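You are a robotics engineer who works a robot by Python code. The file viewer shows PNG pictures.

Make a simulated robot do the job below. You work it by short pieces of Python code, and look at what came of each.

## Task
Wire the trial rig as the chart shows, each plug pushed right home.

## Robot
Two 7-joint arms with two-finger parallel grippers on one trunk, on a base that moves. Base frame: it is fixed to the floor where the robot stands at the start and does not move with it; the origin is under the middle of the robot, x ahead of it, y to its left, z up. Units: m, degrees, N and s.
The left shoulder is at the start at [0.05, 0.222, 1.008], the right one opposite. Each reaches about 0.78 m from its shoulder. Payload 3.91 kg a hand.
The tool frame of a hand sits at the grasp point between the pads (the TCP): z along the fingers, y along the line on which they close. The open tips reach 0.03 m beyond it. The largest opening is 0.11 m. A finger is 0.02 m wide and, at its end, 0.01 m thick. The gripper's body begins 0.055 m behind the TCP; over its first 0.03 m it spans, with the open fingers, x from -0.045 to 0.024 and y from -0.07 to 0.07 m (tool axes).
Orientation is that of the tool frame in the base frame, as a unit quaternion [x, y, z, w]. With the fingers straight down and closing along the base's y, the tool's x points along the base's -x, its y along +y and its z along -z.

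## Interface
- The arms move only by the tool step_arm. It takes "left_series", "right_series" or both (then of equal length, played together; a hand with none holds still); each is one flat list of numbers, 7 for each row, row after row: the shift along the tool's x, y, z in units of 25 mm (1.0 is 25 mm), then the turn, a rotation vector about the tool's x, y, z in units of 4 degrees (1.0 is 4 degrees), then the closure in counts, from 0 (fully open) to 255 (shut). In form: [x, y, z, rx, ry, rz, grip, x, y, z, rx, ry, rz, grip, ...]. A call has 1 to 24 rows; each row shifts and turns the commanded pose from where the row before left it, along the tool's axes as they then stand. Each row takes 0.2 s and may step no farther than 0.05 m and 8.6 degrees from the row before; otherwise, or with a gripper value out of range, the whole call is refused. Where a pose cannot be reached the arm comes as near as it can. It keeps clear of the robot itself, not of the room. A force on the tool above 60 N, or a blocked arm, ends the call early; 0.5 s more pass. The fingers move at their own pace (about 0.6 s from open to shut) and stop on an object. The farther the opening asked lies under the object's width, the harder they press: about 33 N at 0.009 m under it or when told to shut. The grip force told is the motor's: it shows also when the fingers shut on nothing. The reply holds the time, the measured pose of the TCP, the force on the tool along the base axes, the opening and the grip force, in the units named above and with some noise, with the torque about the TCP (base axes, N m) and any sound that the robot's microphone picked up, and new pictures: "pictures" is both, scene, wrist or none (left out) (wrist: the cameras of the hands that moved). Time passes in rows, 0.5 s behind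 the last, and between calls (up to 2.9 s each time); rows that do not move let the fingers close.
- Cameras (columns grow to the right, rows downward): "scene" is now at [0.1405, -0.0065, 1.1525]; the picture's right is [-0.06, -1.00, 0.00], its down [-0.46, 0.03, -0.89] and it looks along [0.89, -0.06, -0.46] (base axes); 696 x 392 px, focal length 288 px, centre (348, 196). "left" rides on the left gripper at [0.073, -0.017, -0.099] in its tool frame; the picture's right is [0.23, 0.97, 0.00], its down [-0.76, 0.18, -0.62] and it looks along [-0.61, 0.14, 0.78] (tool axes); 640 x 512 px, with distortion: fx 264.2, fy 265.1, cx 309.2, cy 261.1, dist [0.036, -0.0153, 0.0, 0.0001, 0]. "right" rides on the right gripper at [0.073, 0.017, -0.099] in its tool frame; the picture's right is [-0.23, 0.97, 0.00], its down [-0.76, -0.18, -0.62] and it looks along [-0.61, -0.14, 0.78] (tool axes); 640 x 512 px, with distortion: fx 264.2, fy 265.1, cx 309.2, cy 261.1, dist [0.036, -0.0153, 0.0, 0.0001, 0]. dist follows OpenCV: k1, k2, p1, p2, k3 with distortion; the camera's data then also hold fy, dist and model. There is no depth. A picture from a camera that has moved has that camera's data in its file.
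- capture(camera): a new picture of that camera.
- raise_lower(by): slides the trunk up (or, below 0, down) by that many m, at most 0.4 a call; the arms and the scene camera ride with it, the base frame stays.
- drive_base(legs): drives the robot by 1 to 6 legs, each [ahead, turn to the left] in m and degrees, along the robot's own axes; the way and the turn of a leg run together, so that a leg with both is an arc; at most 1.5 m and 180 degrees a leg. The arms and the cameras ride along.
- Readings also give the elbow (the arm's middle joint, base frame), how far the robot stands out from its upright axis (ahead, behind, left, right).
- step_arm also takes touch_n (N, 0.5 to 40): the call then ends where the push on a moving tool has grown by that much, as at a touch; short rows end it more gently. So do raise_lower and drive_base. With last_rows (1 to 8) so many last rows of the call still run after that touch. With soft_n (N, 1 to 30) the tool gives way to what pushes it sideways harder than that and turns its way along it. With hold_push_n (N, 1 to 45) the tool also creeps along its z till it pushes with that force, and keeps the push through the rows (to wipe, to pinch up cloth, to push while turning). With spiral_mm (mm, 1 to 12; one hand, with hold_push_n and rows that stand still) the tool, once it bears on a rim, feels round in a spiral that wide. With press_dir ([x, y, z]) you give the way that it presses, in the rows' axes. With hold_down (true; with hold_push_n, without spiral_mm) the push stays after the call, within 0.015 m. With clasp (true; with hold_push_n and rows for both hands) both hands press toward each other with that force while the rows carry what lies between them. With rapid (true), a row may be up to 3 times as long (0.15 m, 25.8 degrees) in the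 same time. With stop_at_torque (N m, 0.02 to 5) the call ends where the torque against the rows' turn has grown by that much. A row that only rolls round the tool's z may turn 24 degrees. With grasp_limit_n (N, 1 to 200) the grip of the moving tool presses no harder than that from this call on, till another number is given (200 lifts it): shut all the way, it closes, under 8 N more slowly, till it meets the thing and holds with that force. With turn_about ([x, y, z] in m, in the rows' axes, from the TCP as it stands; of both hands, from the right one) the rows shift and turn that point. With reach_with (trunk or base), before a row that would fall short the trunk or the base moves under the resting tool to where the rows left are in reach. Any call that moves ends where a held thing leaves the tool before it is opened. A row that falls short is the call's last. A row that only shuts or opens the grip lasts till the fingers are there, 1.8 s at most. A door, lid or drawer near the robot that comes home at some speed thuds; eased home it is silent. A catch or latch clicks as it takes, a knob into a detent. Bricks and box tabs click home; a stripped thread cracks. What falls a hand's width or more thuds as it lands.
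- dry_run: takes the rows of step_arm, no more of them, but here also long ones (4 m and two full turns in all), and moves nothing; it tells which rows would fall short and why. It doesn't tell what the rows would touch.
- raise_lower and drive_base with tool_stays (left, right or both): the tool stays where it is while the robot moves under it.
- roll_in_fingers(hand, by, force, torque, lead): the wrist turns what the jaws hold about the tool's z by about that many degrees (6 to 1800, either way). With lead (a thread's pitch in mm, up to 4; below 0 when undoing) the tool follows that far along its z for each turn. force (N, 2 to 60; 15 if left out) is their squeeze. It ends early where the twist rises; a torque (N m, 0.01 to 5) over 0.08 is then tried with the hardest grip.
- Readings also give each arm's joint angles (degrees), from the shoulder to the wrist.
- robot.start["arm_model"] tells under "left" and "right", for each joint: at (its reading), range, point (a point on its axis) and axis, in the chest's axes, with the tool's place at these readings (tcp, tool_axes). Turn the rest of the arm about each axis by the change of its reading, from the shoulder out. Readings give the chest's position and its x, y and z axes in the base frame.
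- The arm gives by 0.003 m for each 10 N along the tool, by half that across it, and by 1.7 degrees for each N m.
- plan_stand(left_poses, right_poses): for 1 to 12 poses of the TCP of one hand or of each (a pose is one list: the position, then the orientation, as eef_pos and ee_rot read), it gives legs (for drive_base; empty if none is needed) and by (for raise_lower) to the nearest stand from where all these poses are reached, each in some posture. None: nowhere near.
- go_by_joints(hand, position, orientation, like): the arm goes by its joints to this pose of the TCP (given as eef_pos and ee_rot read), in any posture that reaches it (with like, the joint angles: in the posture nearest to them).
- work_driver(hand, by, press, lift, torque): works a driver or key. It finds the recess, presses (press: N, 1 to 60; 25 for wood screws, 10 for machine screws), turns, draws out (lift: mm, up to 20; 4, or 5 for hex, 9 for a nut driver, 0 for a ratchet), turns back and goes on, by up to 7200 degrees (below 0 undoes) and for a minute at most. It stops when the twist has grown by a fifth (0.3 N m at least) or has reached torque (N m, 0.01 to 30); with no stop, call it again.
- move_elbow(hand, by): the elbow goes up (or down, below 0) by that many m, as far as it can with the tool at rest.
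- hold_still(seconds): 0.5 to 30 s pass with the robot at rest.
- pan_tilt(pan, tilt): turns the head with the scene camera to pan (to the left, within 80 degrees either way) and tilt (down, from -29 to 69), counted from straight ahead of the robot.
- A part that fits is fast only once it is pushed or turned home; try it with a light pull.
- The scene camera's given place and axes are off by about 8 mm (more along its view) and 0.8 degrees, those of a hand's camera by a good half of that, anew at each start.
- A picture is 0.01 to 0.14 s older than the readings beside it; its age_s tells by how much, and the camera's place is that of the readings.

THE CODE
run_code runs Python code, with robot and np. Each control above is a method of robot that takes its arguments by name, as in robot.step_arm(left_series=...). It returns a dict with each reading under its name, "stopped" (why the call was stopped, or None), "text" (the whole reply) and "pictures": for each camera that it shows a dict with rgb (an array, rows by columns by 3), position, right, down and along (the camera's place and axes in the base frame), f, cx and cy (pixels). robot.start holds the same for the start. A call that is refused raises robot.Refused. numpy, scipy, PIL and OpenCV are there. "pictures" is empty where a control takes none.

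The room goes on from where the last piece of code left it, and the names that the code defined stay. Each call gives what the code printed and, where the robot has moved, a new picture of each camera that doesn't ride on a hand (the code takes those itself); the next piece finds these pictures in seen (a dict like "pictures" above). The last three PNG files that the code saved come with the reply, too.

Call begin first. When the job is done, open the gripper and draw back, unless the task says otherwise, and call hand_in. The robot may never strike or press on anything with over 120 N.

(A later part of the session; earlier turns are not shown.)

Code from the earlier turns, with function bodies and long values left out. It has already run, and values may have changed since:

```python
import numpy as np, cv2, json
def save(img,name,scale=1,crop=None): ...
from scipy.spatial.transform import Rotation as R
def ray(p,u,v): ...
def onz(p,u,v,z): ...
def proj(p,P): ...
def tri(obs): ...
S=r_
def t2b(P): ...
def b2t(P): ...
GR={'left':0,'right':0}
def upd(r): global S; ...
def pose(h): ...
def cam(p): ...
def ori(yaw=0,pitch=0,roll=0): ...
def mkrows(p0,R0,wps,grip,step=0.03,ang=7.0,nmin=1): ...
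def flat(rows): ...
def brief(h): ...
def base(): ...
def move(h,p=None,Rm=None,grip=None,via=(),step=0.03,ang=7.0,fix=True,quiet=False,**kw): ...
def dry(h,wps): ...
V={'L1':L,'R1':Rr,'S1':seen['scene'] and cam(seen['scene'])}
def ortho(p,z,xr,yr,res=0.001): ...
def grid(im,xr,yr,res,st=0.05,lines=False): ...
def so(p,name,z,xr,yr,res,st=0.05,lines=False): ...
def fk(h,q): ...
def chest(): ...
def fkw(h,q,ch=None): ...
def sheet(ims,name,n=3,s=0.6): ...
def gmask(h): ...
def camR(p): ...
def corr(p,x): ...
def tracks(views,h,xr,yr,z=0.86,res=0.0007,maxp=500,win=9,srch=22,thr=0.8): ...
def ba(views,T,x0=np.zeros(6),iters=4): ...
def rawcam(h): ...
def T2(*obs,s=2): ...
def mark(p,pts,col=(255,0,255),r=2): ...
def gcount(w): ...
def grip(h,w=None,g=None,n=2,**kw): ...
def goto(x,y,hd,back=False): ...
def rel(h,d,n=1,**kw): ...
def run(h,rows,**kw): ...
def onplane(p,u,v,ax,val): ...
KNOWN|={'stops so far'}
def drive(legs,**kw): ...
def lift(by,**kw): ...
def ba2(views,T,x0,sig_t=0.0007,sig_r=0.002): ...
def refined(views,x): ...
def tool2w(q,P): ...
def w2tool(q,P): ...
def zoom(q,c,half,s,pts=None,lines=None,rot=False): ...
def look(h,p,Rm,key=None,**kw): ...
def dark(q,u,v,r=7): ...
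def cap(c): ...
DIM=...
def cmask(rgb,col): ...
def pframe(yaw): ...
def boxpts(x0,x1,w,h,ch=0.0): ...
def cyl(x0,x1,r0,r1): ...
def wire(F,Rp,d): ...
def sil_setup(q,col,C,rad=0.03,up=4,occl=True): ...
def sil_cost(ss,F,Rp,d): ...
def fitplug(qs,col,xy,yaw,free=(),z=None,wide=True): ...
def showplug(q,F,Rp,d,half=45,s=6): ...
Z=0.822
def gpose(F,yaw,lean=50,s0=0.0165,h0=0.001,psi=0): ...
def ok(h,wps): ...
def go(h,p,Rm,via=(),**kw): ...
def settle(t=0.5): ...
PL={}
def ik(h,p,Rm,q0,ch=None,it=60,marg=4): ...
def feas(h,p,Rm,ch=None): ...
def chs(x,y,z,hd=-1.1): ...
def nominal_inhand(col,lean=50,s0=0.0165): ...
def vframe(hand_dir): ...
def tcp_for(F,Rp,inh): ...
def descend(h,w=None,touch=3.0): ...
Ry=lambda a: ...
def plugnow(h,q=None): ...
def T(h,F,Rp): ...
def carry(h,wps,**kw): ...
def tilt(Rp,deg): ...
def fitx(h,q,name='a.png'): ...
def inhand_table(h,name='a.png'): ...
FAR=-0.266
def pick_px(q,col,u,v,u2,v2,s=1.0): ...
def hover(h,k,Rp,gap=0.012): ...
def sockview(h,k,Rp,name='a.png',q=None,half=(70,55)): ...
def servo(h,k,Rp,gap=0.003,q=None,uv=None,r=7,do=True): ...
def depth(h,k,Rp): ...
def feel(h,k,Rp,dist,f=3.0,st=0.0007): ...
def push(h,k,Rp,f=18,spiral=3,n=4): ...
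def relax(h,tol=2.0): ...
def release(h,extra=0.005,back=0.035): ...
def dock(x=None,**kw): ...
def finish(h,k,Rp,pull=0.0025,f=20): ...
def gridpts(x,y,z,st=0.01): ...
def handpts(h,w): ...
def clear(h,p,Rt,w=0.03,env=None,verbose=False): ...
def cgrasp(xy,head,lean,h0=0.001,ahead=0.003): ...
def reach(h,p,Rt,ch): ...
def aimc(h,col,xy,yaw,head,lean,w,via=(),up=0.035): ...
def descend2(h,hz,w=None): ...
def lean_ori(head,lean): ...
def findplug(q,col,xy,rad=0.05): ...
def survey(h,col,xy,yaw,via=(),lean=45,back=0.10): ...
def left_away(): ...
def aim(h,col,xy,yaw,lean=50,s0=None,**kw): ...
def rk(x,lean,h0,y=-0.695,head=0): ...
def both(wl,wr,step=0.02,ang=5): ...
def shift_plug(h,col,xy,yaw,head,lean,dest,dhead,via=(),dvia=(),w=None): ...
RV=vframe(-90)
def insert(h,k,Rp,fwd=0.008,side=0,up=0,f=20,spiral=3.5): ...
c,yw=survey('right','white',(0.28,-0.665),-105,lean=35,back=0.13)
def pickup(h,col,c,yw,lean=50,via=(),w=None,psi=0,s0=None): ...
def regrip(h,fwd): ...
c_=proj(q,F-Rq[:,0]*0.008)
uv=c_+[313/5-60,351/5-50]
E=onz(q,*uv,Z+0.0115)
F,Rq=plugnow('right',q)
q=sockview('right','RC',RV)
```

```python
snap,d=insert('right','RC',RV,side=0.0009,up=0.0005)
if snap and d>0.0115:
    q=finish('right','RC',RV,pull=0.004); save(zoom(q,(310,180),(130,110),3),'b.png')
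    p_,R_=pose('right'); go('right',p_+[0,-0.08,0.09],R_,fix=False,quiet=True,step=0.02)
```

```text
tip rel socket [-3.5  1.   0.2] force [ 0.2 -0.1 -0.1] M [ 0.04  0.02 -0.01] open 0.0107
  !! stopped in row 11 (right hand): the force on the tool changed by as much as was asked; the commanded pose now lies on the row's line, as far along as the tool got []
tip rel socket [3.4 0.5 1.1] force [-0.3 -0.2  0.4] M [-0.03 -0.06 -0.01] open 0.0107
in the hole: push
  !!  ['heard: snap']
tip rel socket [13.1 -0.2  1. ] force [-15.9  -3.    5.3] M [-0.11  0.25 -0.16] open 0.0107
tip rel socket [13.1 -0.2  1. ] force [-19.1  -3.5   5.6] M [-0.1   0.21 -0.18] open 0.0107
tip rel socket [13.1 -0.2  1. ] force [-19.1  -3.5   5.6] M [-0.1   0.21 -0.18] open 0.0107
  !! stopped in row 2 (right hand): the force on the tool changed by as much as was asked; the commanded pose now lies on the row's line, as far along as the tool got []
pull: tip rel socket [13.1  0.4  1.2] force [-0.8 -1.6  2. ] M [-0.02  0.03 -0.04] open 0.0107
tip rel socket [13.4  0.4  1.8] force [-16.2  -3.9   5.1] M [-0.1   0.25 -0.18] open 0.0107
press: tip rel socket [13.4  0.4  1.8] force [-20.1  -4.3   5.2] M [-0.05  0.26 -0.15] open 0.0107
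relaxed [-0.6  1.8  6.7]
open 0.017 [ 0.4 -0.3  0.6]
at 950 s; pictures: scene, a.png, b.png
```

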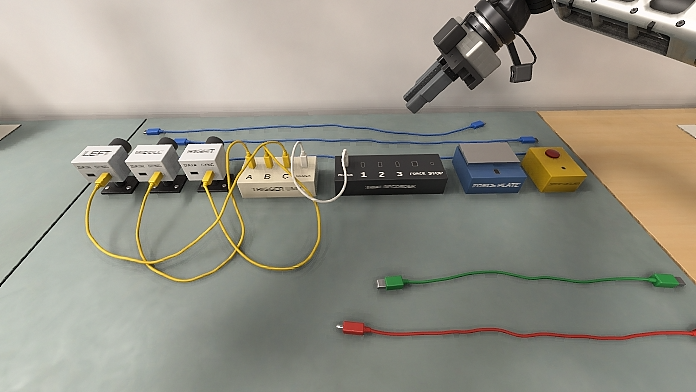

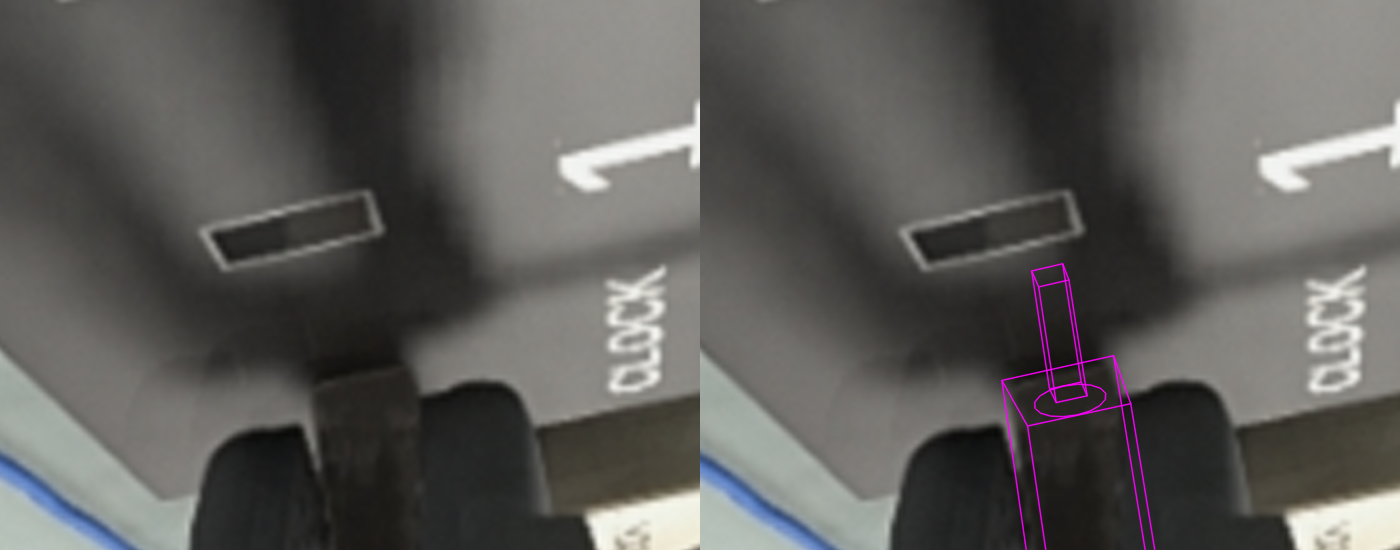

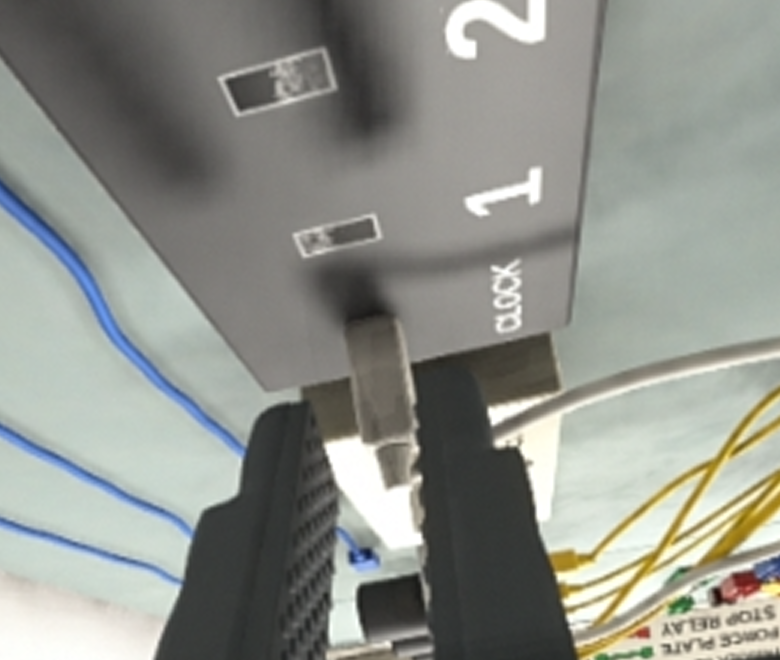

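```python
go('right',[0.42,-0.72,1.0],ori(-190,-30),fix=False,quiet=True)
for i in range(2):
    if lift((1.0-base()[2])/(2-i),tool_stays='both')['stopped']: break
GR['right']=0
q=look('right',[0.53,-0.83,0.97],ori(-190,-45)); V['rear2']=q
so(q,'a.png',Z+0.005,(0.46,0.70),(-1.03,-0.62),0.0003,0.025)
c,yw=findplug(q,'blue',np.array([0.615,-0.85])); F,yw,_=fitplug(q,'blue',c,yw); c=(F-pframe(yw)[:,0]*0.015)[:2]; print(c,yw)
for psi in (20,25,30,35,40):
    for ln in (45,50):
        p,Rt=gpose(F,yw,ln,0.0185,psi=psi); print(psi,ln,round(reach('right',p,Rt,chest()),3),clear('right',p,Rt,0.04))
```

```text
chest z 1.0557 [-0.1358 -0.5015] []
chest z 0.9999 [-0.1358 -0.5015] []
[ 0.6199 -0.8484] -67.33844251970545
20 45 0.608 (0.0235, 'body', 'plate')
20 50 0.599 (0.0146, 'body', 'plate')
25 45 0.599 (0.0215, 'body', 'plate')
25 50 0.589 (0.0125, 'body', 'plate')
30 45 0.591 (0.0203, 'body', 'plate')
30 50 0.581 (0.0112, 'body', 'plate')
35 45 0.585 (0.0199, 'body', 'plate')
35 50 0.573 (0.0104, 'body', 'plate')
40 45 0.579 (0.0205, 'body', 'plate')
40 50 0.567 (0.0106, 'body', 'plate')
at 958 s; pictures: scene, a.png
```

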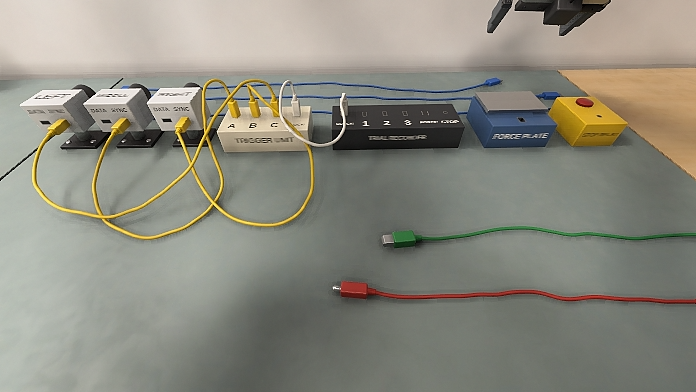

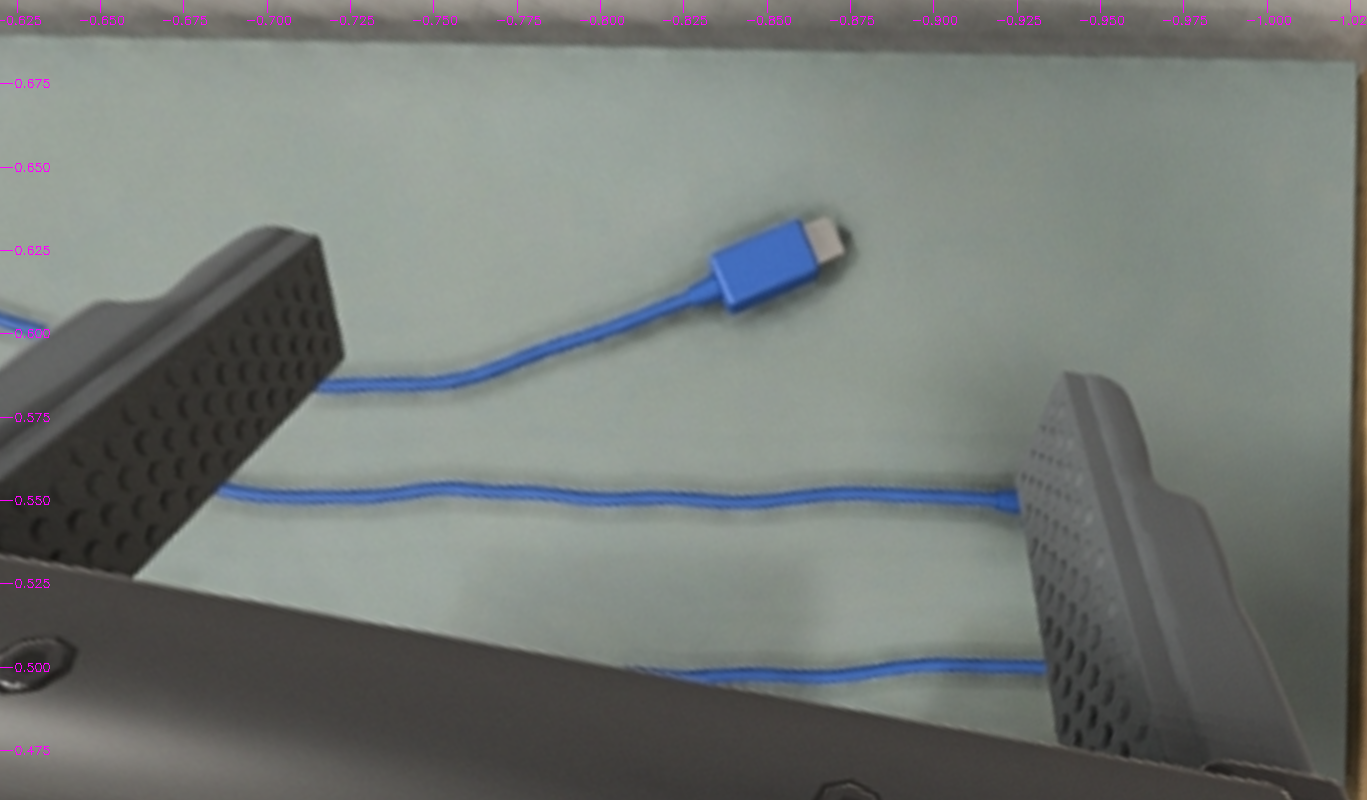

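```python
q=pickup('right','blue',c,yw,psi=35,s0=0.016)
```

```text
plug [ 0.6235 -0.8632  0.8265] -67.5
right p=[ 0.5855 -0.8258  0.8682] z=[ 0.6488 -0.4131 -0.6391] y=[-0.5356 -0.8445  0.0022] F=[-0.7766  0.0829 -0.4   ] open=0.0428 gf=0.1 q=[97.1, 22.6, -111.6, 46.8, -119.6, 55.7, 71.2] elb=[ 0.1884 -0.8249  1.0291]
  !! stopped in row 12 (right hand): the force on the tool changed by as much as was asked; the commanded pose now lies on the row's line, as far along as the tool got []
table at [ 3.0932 -0.0699 -1.2227] [0.3006 1.1268 1.2   ]
now [ 1.7577  0.4461 -0.7227] [-0.0355 -0.0065 -0.26  ]
in hand F [ 4.1451 -0.6657 39.1159] axis [ 0.6411 -0.      0.7674] open 0.0159 gf 33.3
right p=[ 0.6053 -0.8393  0.8481] z=[ 0.6447 -0.4143 -0.6425] y=[-0.5393 -0.8421  0.0018] F=[-0.6915  1.0009 -0.4   ] open=0.0159 gf=33.3 q=[92.1, 16.8, -109.5, 30.9, -116.0, 50.5, 62.5] elb=[ 0.2007 -0.7953  1.0026]
front face ahead of finger corner 3.6257650592509867
at 969 s; pictures: scene, a.png
```

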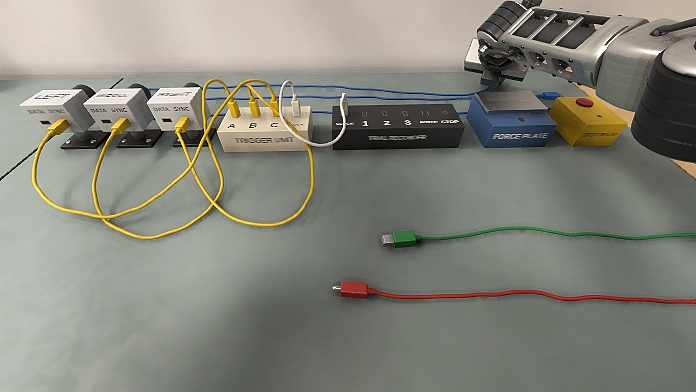

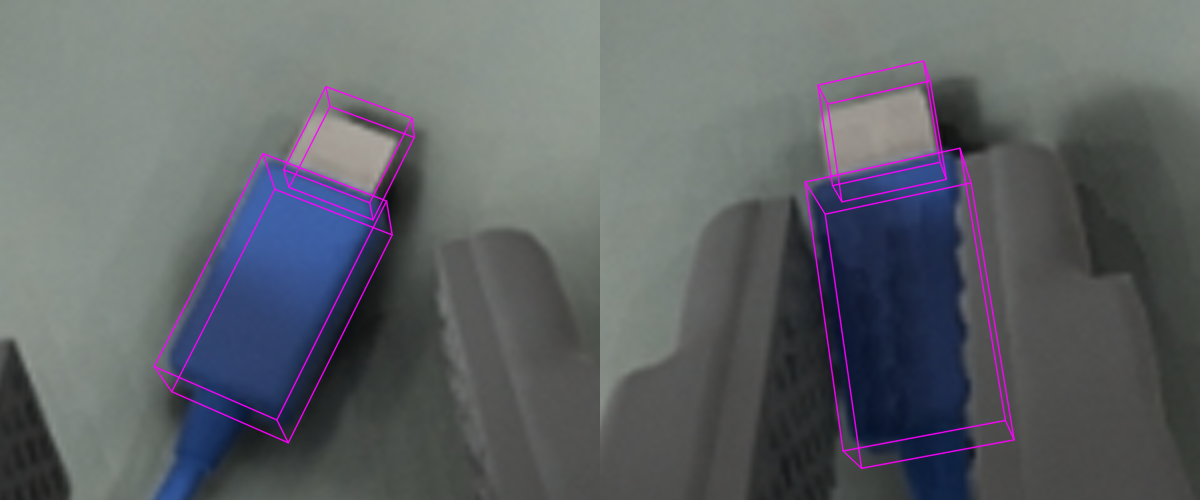

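```python
DIM['blue'].update(N=.009,L=.029)
PL['right']['inh'][0][:]-=PL['right']['inh'][1][:,0]*0.0004
p0,R0=pose('right')
go('right',[0.61,-0.83,1.02],lean_ori(-25,75),via=[(p0+[0,0,0.04],R0)],fix=False,quiet=True,step=0.02,ang=4)
lift(0.23)
go('right',[0.50,-0.74,1.72],lean_ori(-10,130),via=[([0.60,-0.80,1.42],lean_ori(-20,100)),([0.56,-0.76,1.60],lean_ori(-15,118))],fix=False,step=0.012,ang=3)
upd(robot.pan_tilt(pan=0,tilt=30)); settle(1.5)
```

```text
chest z 1.2282 [-0.1358 -0.5015] []
right p=[ 0.4997 -0.7391  1.719 ] z=[ 0.7559 -0.1255  0.6426] y=[-0.1691 -0.9856  0.0065] F=[-0.2243 -0.7744 -0.1   ] open=0.0157 gf=32.9 q=[139.4, 7.6, -137.0, 27.9, -164.9, 20.8, 116.5] elb=[ 0.1139 -0.7541  1.4457]
at 987 s; pictures: scene
```

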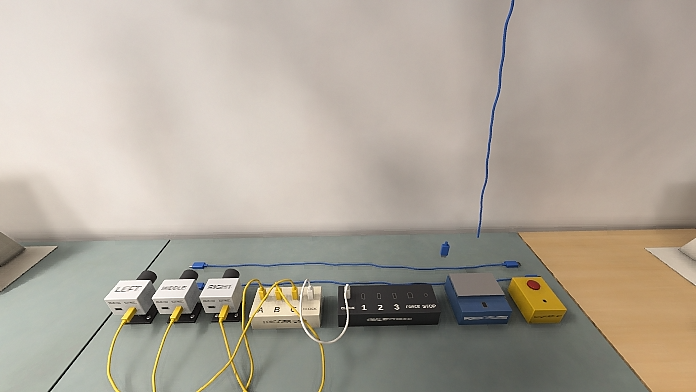

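```python
ims=[]
for i in range(6):
    r=settle(0.5); ims.append(robot.capture(camera='scene')['pictures']['scene']['rgb'][150:330,380:560]); print(S['right_mean force'],[x for x in r['text'].split('\n') if x.split(':')[0] not in KNOWN])
sheet(ims,'a.png',3,2.5)
```

```text
[0.07, 0.2, -0.53] []
[-0.38, 0.07, -0.21] []
[-0.12, 0.08, -0.61] []
[-0.02, 0.03, -0.28] []
[0.39, -0.39, -0.3] []
[-0.13, 0.25, -0.13] []
at 993 s; pictures: scene, a.png
```

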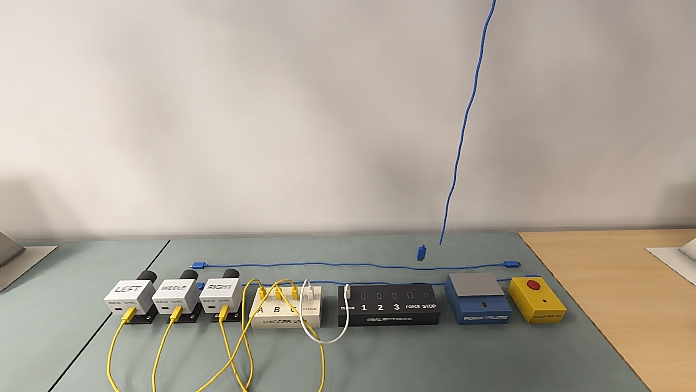

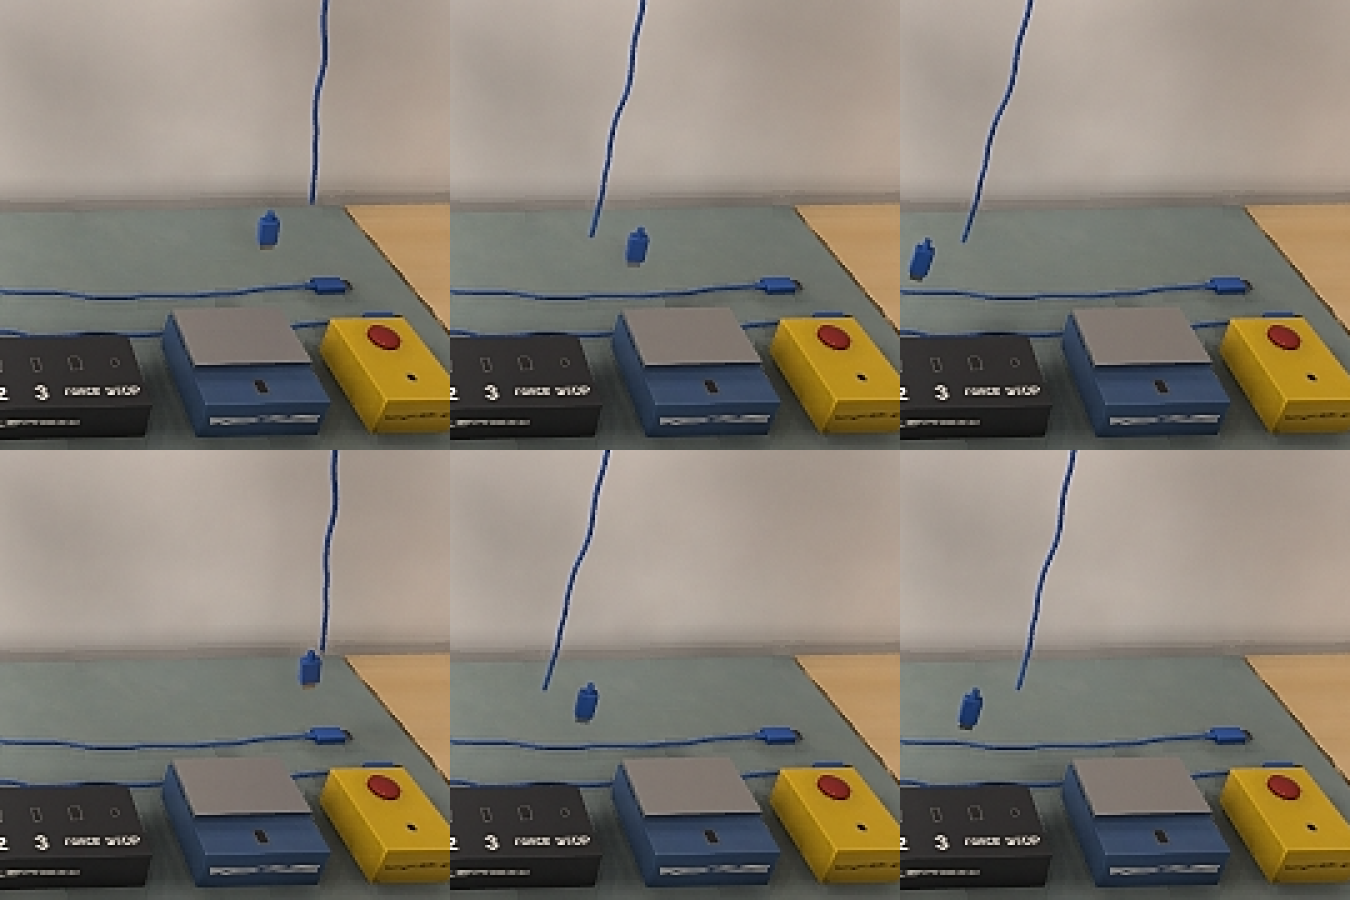

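```python
dock(FAR)
go('right',[0.29,-0.72,1.70],lean_ori(0,130),fix=False,step=0.005,ang=1.5)
upd(robot.pan_tilt(pan=0,tilt=38))
ims=[];tips=[]
for i in range(4):
    settle(0.5); s_=cam(robot.capture(camera='scene')['pictures']['scene']); ims.append(s_['rgb'][100:330,340:570])
sheet(ims,'a.png',4,1.5)
```

```text
base [-0.2711 -0.495 ] -1.6 1.2301 dt 4.9 []
DRY: right hand would fall short: row 1 (row 1: joint 3, 5 at its end (1 is at the shoulder); short by 0.071 m and 9.0 degrees; another posture of the arm reaches the last pose; with reach_with the robot looks for a place from which the rows are in reach)
Traceback (most recent call last):
  File "code120", line 3, in <module>
    go('right',[0.29,-0.72,1.70],lean_ori(0,130),fix=False,step=0.005,ang=1.5)
    ~~^^^^^^^^^^^^^^^^^^^^^^^^^^^^^^^^^^^^^^^^^^^^^^^^^^^^^^^^^^^^^^^^^^^^^^^^
  File "code42", line 14, in go
    if not ok(h,list(via)+[(p,Rm)]): raise RuntimeError('not in reach')
                                     ^^^^^^^^^^^^^^^^^^^^^^^^^^^^^^^^^^
RuntimeError: not in reach
at 998 s; pictures: scene
```

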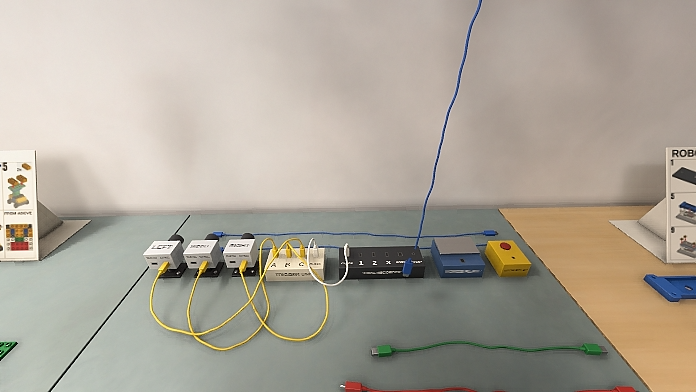

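```python
for ln in (110,100,90): print(ln,dry('right',[([0.29,-0.72,1.69],lean_ori(5,ln))]))
go('right',[0.29,-0.72,1.69],lean_ori(5,100),fix=False,step=0.005,ang=2)
upd(robot.pan_tilt(pan=0,tilt=38))
ims=[]
for i in range(4):
    settle(0.5); s_=cam(robot.capture(camera='scene')['pictures']['scene']); ims.append(s_['rgb'][100:330,340:570])
sheet(ims,'a.png',4,1.5)
```

```text
110 every row is in reach
100 every row is in reach
90 every row is in reach
right p=[ 0.2888 -0.719   1.6898] z=[0.9802 0.0897 0.1764] y=[ 0.0911 -0.9958  0.0001] F=[-0.1481 -0.422  -1.2   ] open=0.0157 gf=32.5 q=[153.9, 26.2, -114.8, 55.9, -92.3, 35.2, 36.8] elb=[-0.0975 -0.8376  1.4749]
at 1009 s; pictures: scene, a.png
```

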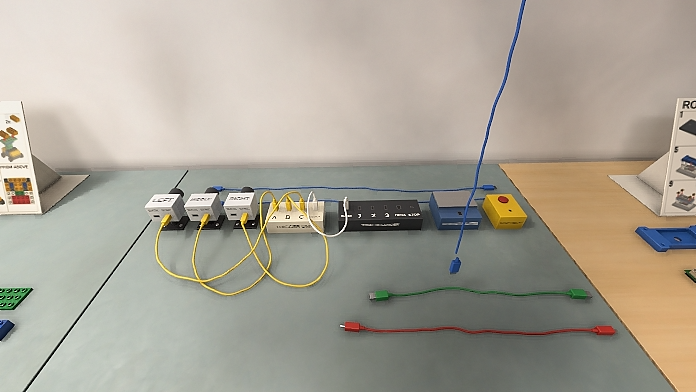

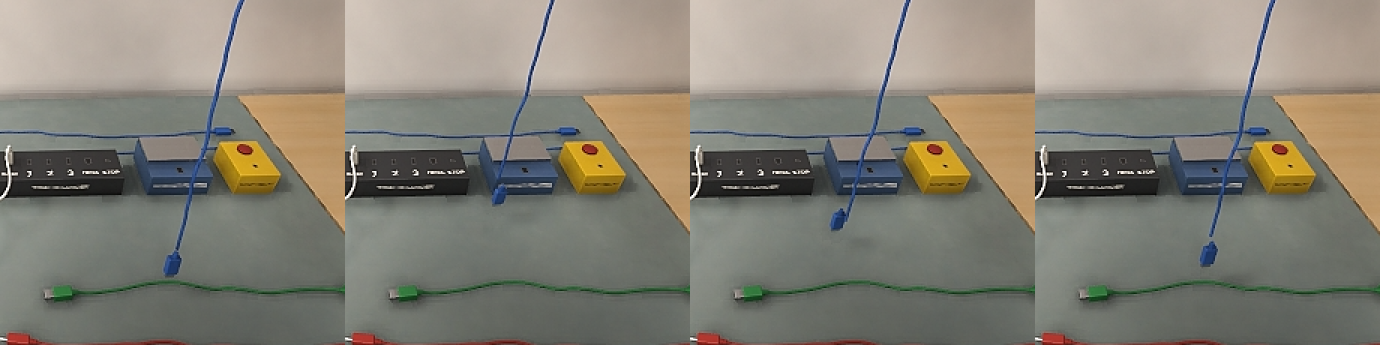

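```python
go('right',[0.295,-0.95,1.675],lean_ori(10,100),fix=False,step=0.005,ang=2,quiet=True)
go('right',[0.295,-0.95,1.650],lean_ori(10,100),fix=False,step=0.002,ang=2)
upd(robot.pan_tilt(pan=-20,tilt=38))
ims=[]
for i in range(4):
    settle(0.5); s_=cam(robot.capture(camera='scene')['pictures']['scene']); ims.append(s_['rgb'][100:330,340:570])
sheet(ims,'a.png',4,1.5)
```

```text
!!  ['right hand out of reach, approached as far as the arm can: row 22 (row 22: the arm is stretched; short by 0.004 m and 0.0 degrees)']
right p=[ 0.2965 -0.95    1.6502] z=[0.9715 0.1676 0.1676] y=[ 0.1696 -0.9855  0.0025] F=[ 0.0607 -0.6374 -0.3   ] open=0.0157 gf=32.5 q=[139.9, 42.0, -93.2, 32.0, -59.6, 43.3, -25.8] elb=[-0.0733 -0.9068  1.41  ]
at 1030 s; pictures: scene, a.png
```

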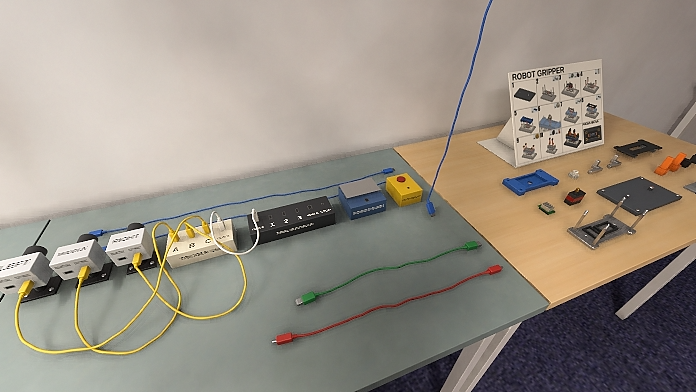

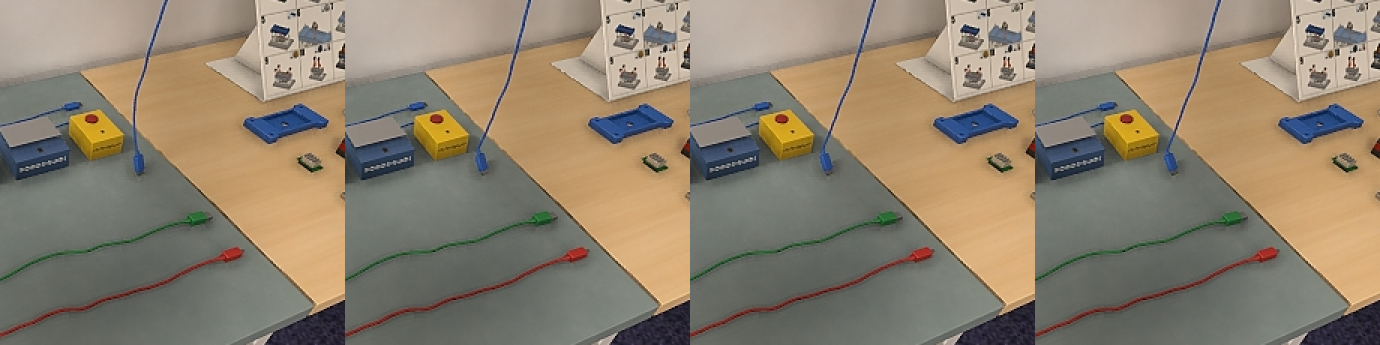

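```python
zt=1.65
arc=[([0.285,-0.85,zt-0.015],lean_ori(15,98)),([0.275,-0.73,zt-0.055],lean_ori(22,94)),([0.26,-0.60,zt-0.135],lean_ori(30,88)),([0.24,-0.49,zt-0.26],lean_ori(38,80)),([0.21,-0.40,zt-0.43],lean_ori(46,70)),([0.17,-0.34,zt-0.61],lean_ori(54,60))]
go('right',[0.135,-0.31,0.90],lean_ori(60,50),via=arc,fix=False,step=0.015,ang=3)
upd(robot.pan_tilt(pan=0,tilt=50)); q=cap('right'); save(q,'a.png',1.5,(0,0,640,340))
```

```text
right p=[ 0.1305 -0.3069  0.9021] z=[ 0.3828  0.6625 -0.6438] y=[ 0.8653 -0.5013 -0.0014] F=[ 0.6352 -0.0807  0.5   ] open=0.0157 gf=32.9 q=[77.7, -3.7, -117.6, 88.1, -159.2, 33.0, 77.1] elb=[ 0.068  -0.6866  1.1575]
at 1049 s; pictures: scene, a.png
```

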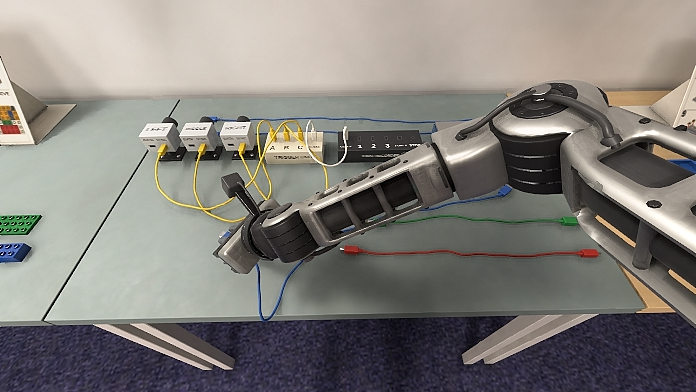

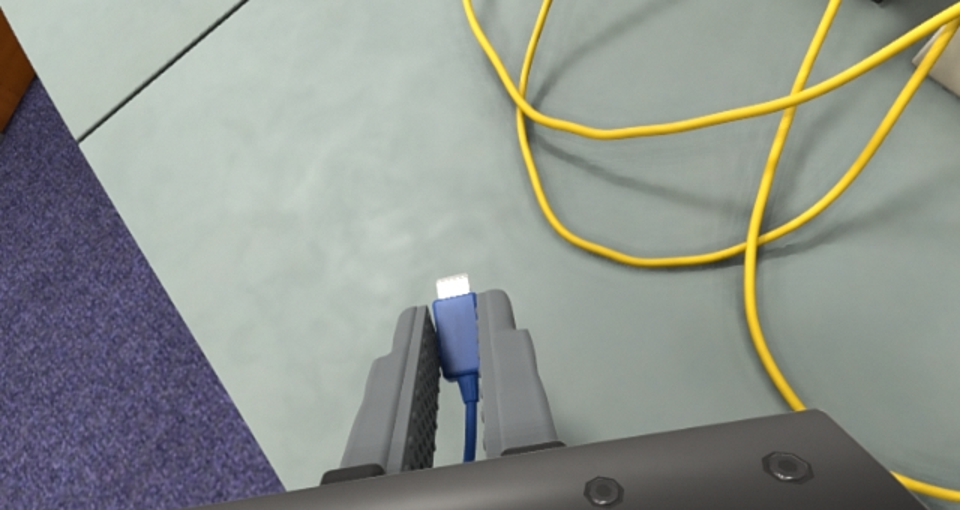

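```python
lift(1.11-base()[2],tool_stays='right')
R_=lean_ori(75,50)
for y in (-0.20,-0.22,-0.24): print(y,dry('right',[([0.135,y,0.86],R_)])[:100])
go('right',[0.135,-0.225,0.856],R_,via=[([0.135,-0.225,0.88],R_)],fix=False,step=0.012)
r=rel('right',[0,0,-0.012],n=10,touch_n=3); print(pose('right')[0])
grip('right',0.032,n=3)
go('right',[0.135,-0.27,0.96],R_,fix=False,quiet=True); q=cap('right'); save(q,'a.png',1.5,(0,0,640,340))
cl,ywl=findplug(q,'blue',np.array([0.142,-0.205])); print(cl,ywl)
go('right',[0.22,-0.72,1.02],ori(-190,-20),fix=False,quiet=True)
```

```text
chest z 1.1131 [-0.2713 -0.4949] []
-0.2 every row is in reach
-0.22 every row is in reach
-0.24 every row is in reach
right p=[ 0.1355 -0.225   0.8553] z=[ 0.1914  0.7409 -0.6438] y=[ 0.9668 -0.2554 -0.0064] F=[ 0.9898 -0.0155  0.4   ] open=0.0157 gf=32.8 q=[94.2, -18.6, -121.9, 73.1, -111.0, 12.7, 42.1] elb=[ 0.0571 -0.6135  1.1186]
  !! stopped in row 7 (right hand): the force on the tool changed by as much as was asked; the commanded pose now lies on the row's line, as far along as the tool got []
[ 0.1328 -0.2236  0.8488]
[ 0.1355 -0.1973] 33.70706321138264
at 1061 s; pictures: scene, a.png
```

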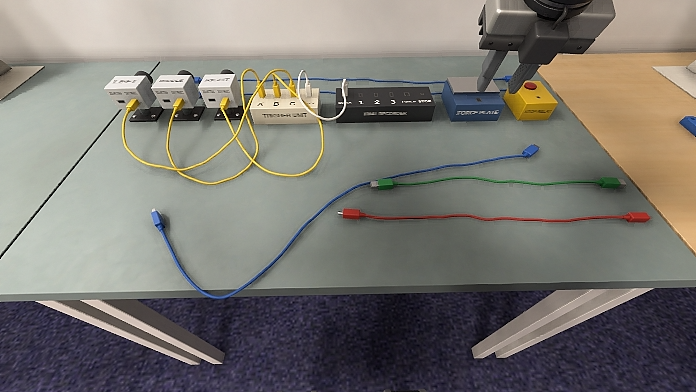

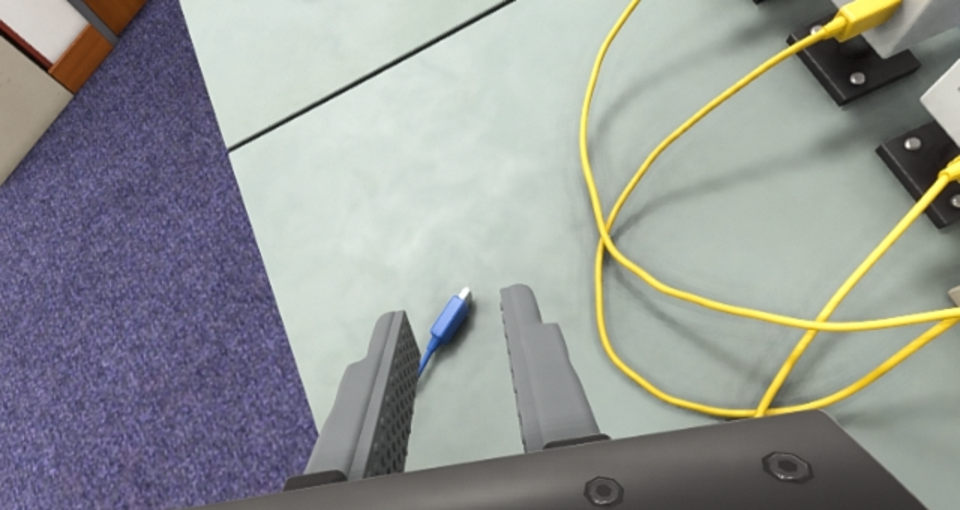

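```python
ps=cam(seen['scene']); c=onz(ps,531,151,Z+0.006)[:2]-[0.015,-0.008]; print(c)
GR['right']=0
qr=look('right',np.r_[c+[-0.03,0.03],0.93],lean_ori(-45,45)); 
go('left',[0.14,-0.15,1.02],ori(210,-20),fix=False,quiet=True)
ql=look('left',[0.115,-0.21,0.92],lean_ori(35,30))
save(np.hstack([zoom(ql,proj(ql,[0.1355,-0.197,Z]),(70,70),5),zoom(qr,proj(qr,np.r_[c,Z]),(70,70),5)]),'a.png')
```

```text
[ 0.2767 -0.8706]
at 1068 s; pictures: scene, a.png
```

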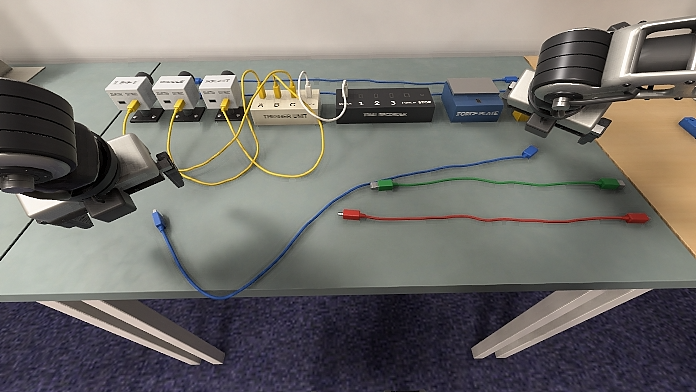

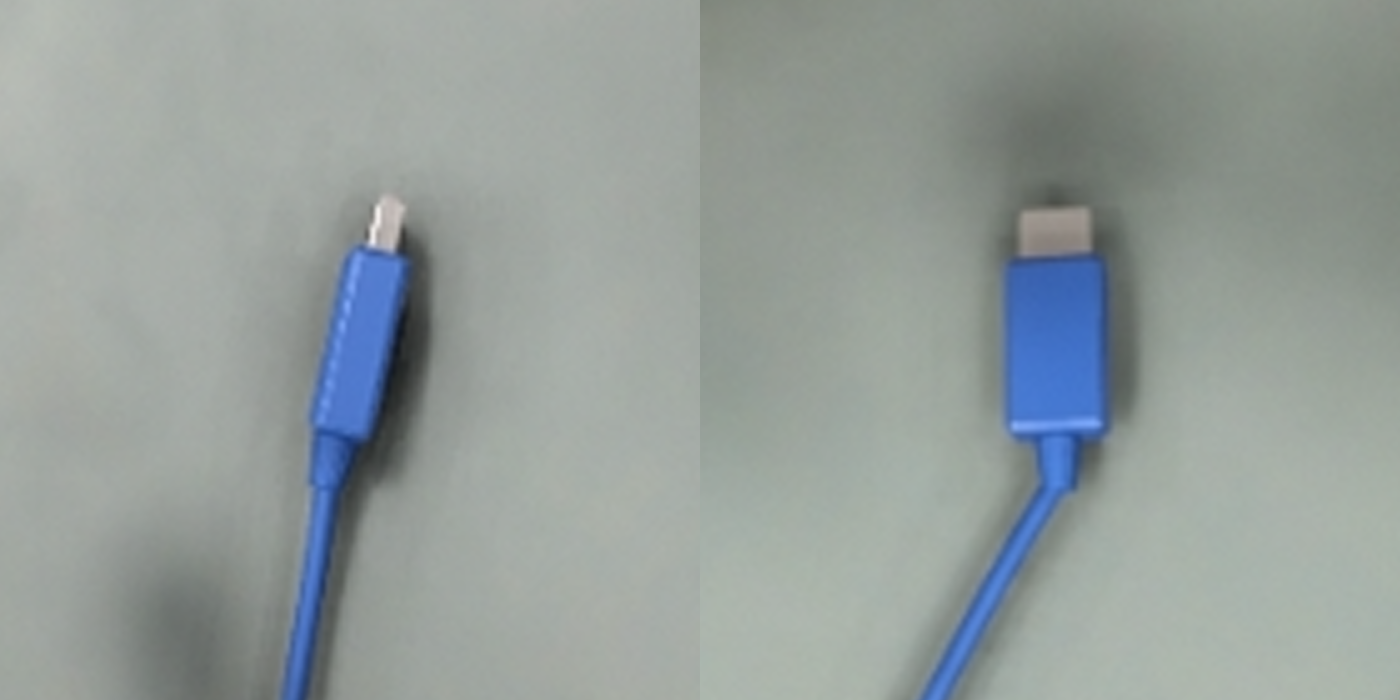

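```python
c0_=proj(ql,[0.1355,-0.197,Z]); a=onz(ql,*(c0_+[380/5-70,252/5-70]),Z+0.017); b=onz(ql,*(c0_+[345/5-70,432/5-70]),Z+0.017); cen=(a+b)/2; ywl=np.degrees(np.arctan2(*(a-b)[1::-1])); print(cen,ywl)
def tipover(h,cen,yaw,side=1):
    grip(h,0.0,n=3); Rp=pframe(yaw); Rt=lean_ori(yaw,0); tipc=lambda s,hh: np.r_[cen[:2],Z+hh]+Rp[:,1]*s*side+[0,0,0.0295]
    go(h,tipc(0.024,0.011),Rt,via=[(tipc(0.024,0.04),Rt)],quiet=True,step=0.012)
    move(h,tipc(0.002,0.011),Rt,step=0.003,quiet=True,fix=False,touch_n=4)
    go(h,tipc(0.012,0.07)-Rp[:,0]*0.0,Rt,via=[(tipc(0.008,0.02),Rt)],quiet=True,fix=False); grip(h,0.06,n=3); settle(); return cap(h)
ql=tipover('left',cen,ywl); save(zoom(ql,proj(ql,[0.1355,-0.197,Z]),(90,70),5),'a.png')
```

```text
[ 0.1364 -0.197   0.839 ] 34.3625040222383
at 1077 s; pictures: scene, a.png
```

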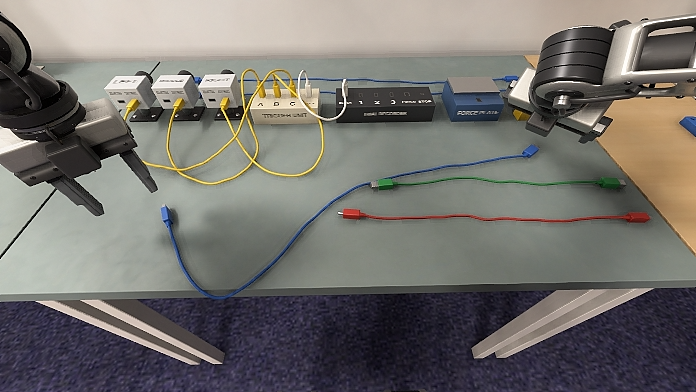

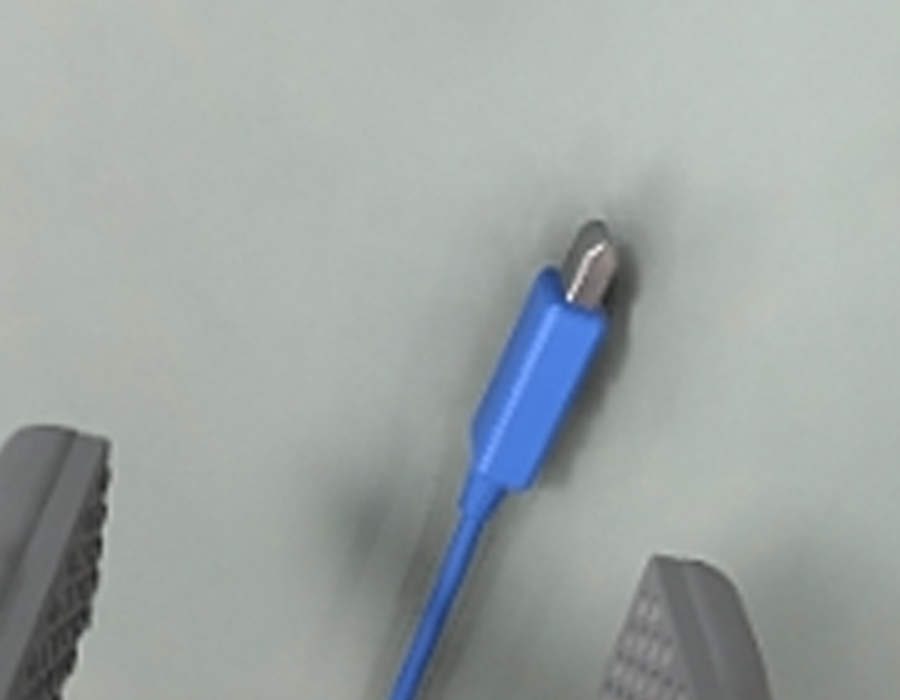

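```python
c0_=proj(ql,[0.1355,-0.197,Z]); a=onz(ql,*(c0_+[583/5-90,312/5-70]),Z+0.017); b=onz(ql,*(c0_+[503/5-90,480/5-70]),Z+0.017); cen=(a+b)/2; ywl=np.degrees(np.arctan2(*(a-b)[1::-1])); print(cen,ywl)
def flatten(h,cen,yaw,dest,dyaw,roll=45,lean=15):
    grip(h,0.026,n=2); p,Rt=gpose(np.r_[cen[:2],Z],yaw,lean,s0=0.0095,h0=0.004)
    go(h,p,Rt,via=[(p+[0,0,0.03],Rt)],quiet=True,step=0.008,touch_n=4); grip(h,0.0,n=4); print('held',S[h+'_opening'])
    C=np.r_[cen[:2],Z+0.0085]; p,Rt=pose(h); ih=(Rt.T@(C-p),Rt.T@pframe(yaw))
    Rr2=pframe(dyaw)@R.from_euler('x',-roll,degrees=True).as_matrix()
    wps=[tcp_for(C+[0,0,0.015],pframe(yaw),ih),tcp_for(np.r_[dest,Z+0.025],pframe(dyaw),ih),tcp_for(np.r_[dest,Z+0.022],Rr2,ih),tcp_for(np.r_[dest,Z+0.016],Rr2,ih)]
    print(clear(h,*wps[-1],0.02))
    go(h,*wps[-1],via=wps[:-1],quiet=True,step=0.015,ang=5,fix=False)
    grip(h,0.017,n=3); p,Rt=pose(h); go(h,p-Rt[:,2]*0.03,Rt,quiet=True,fix=False,step=0.008)
    GR[h]=gcount(0.06); p,Rt=gpose(np.r_[dest,Z],dyaw,35,s0=0,h0=0.07); go(h,p,Rt,quiet=True,fix=False); settle(); return cap(h)
ql=flatten('left',cen,ywl,(0.135,-0.12),65); save(zoom(ql,proj(ql,[0.135,-0.12,Z]),(90,70),5),'a.png')
```

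```text
[ 0.1448 -0.2065  0.839 ] 26.242581719915318
held 0.0089
(0.0141, 'body', 'table')
at 1091 s; pictures: scene, a.png
```

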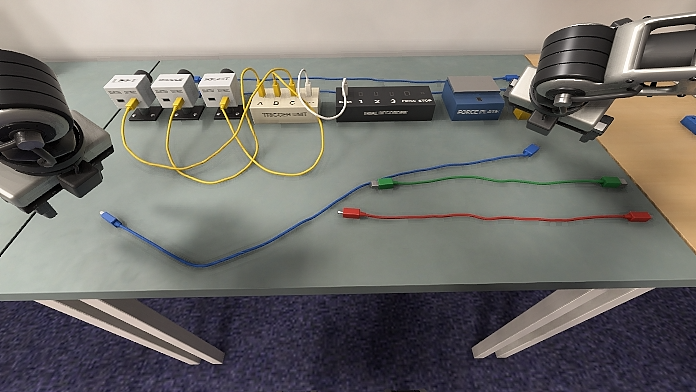

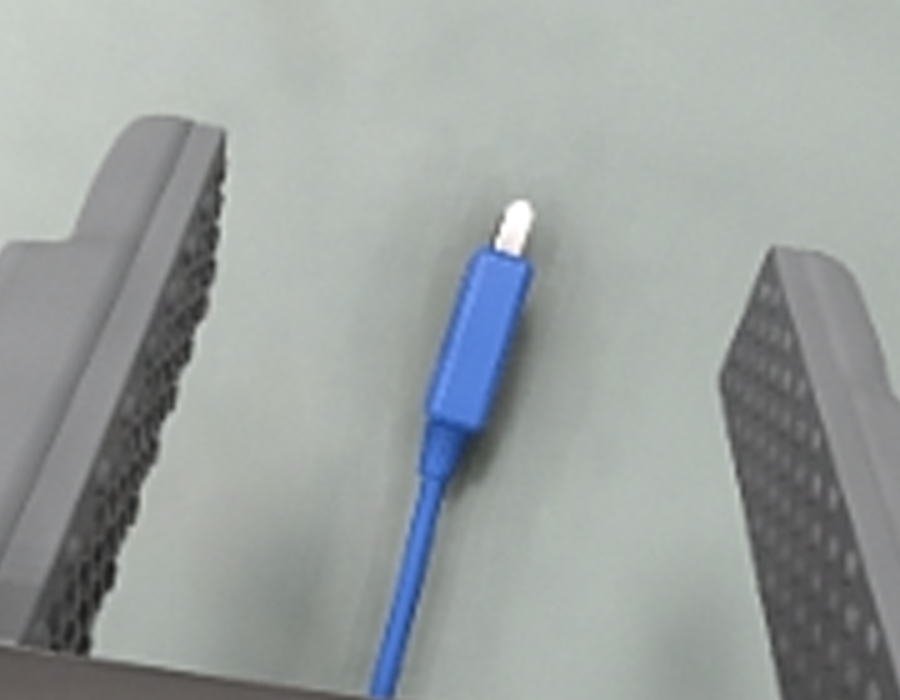

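```python
DIM['blue'].update(H=.010)
c0_=proj(ql,[0.135,-0.12,Z]); a=onz(ql,*(c0_+[507/5-90,256/5-70]),Z+0.017); b=onz(ql,*(c0_+[462/5-90,422/5-70]),Z+0.017); cen=(a+b)/2; ywl=np.degrees(np.arctan2(*(a-b)[1::-1])); print(cen,ywl)
c,yw=findplug(qr,'blue',np.array([0.277,-0.87])); F,yw,_=fitplug(qr,'blue',c,yw); c=(F-pframe(yw)[:,0]*0.0145)[:2]; print(c,yw)
q=pickup('right','blue',c,yw,s0=0.0185)
F,Rp=plugnow('right'); carry('right',[(F+[0,0,0.02],Rp),([0.24,-0.87,0.85],tilt(pframe(-80),5))],quiet=True)
h='left'; grip(h,0.026,n=2); p,Rt=gpose(np.r_[cen[:2],Z],ywl,15,s0=0.0095,h0=0.004)
go(h,p,Rt,via=[(p+[0,0,0.03],Rt)],quiet=True,step=0.008,touch_n=4); grip(h,0.0,n=4); print('held',S[h+'_opening'])
C=np.r_[cen[:2],Z+0.0085]; p,Rt=pose(h); ih=(Rt.T@(C-p),Rt.T@pframe(ywl))
go(h,*tcp_for([0.13,-0.10,0.85],pframe(98),ih),via=[tcp_for(C+[0,0,0.02],pframe(ywl),ih)],quiet=True,fix=False,step=0.012)
settle(); print(S['left_mean force'],S['right_mean force'])
```

```text
[ 0.1396 -0.1194  0.839 ] 60.50750988508999
[ 0.2744 -0.8704] -55.98360386613165
plug [ 0.2831 -0.882   0.827 ] -55.4
right p=[ 0.2459 -0.8292  0.8734] z=[ 0.4353 -0.6334 -0.6398] y=[-0.8267 -0.5626 -0.0055] F=[ 0.9291  0.6219 -1.    ] open=0.031 gf=0.0 q=[100.4, 40.9, -125.6, 102.0, -133.3, 86.2, 126.6] elb=[ 0.0072 -0.9072  1.1406]
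  !! stopped in row 12 (right hand): the force on the tool changed by as much as was asked; the commanded pose now lies on the row's line, as far along as the tool got []
table at [ 0.5306 -0.046  -1.7227] [-0.0563  0.9202  0.9   ]
now [ 0.5084 -1.46   -1.5227] [-0.04    0.1562  0.22  ]
in hand F [ 5.4222 -1.2874 41.5749] axis [0.6414 0.     0.7672] open 0.0159 gf 33.1
right p=[ 0.2639 -0.8549  0.847 ] z=[ 0.436  -0.6329 -0.6397] y=[-0.8257 -0.5641 -0.0047] F=[ 0.1977 -0.9225  0.    ] open=0.0159 gf=33.1 q=[96.5, 41.2, -126.0, 94.9, -135.9, 80.5, 124.3] elb=[ 0.0064 -0.9091  1.1199]
front face ahead of finger corner 6.327885580198264
held 0.0088
[0.08, 0.0, -0.8] [-0.24, 0.17, -0.01]
at 1110 s; pictures: scene, a.png
```

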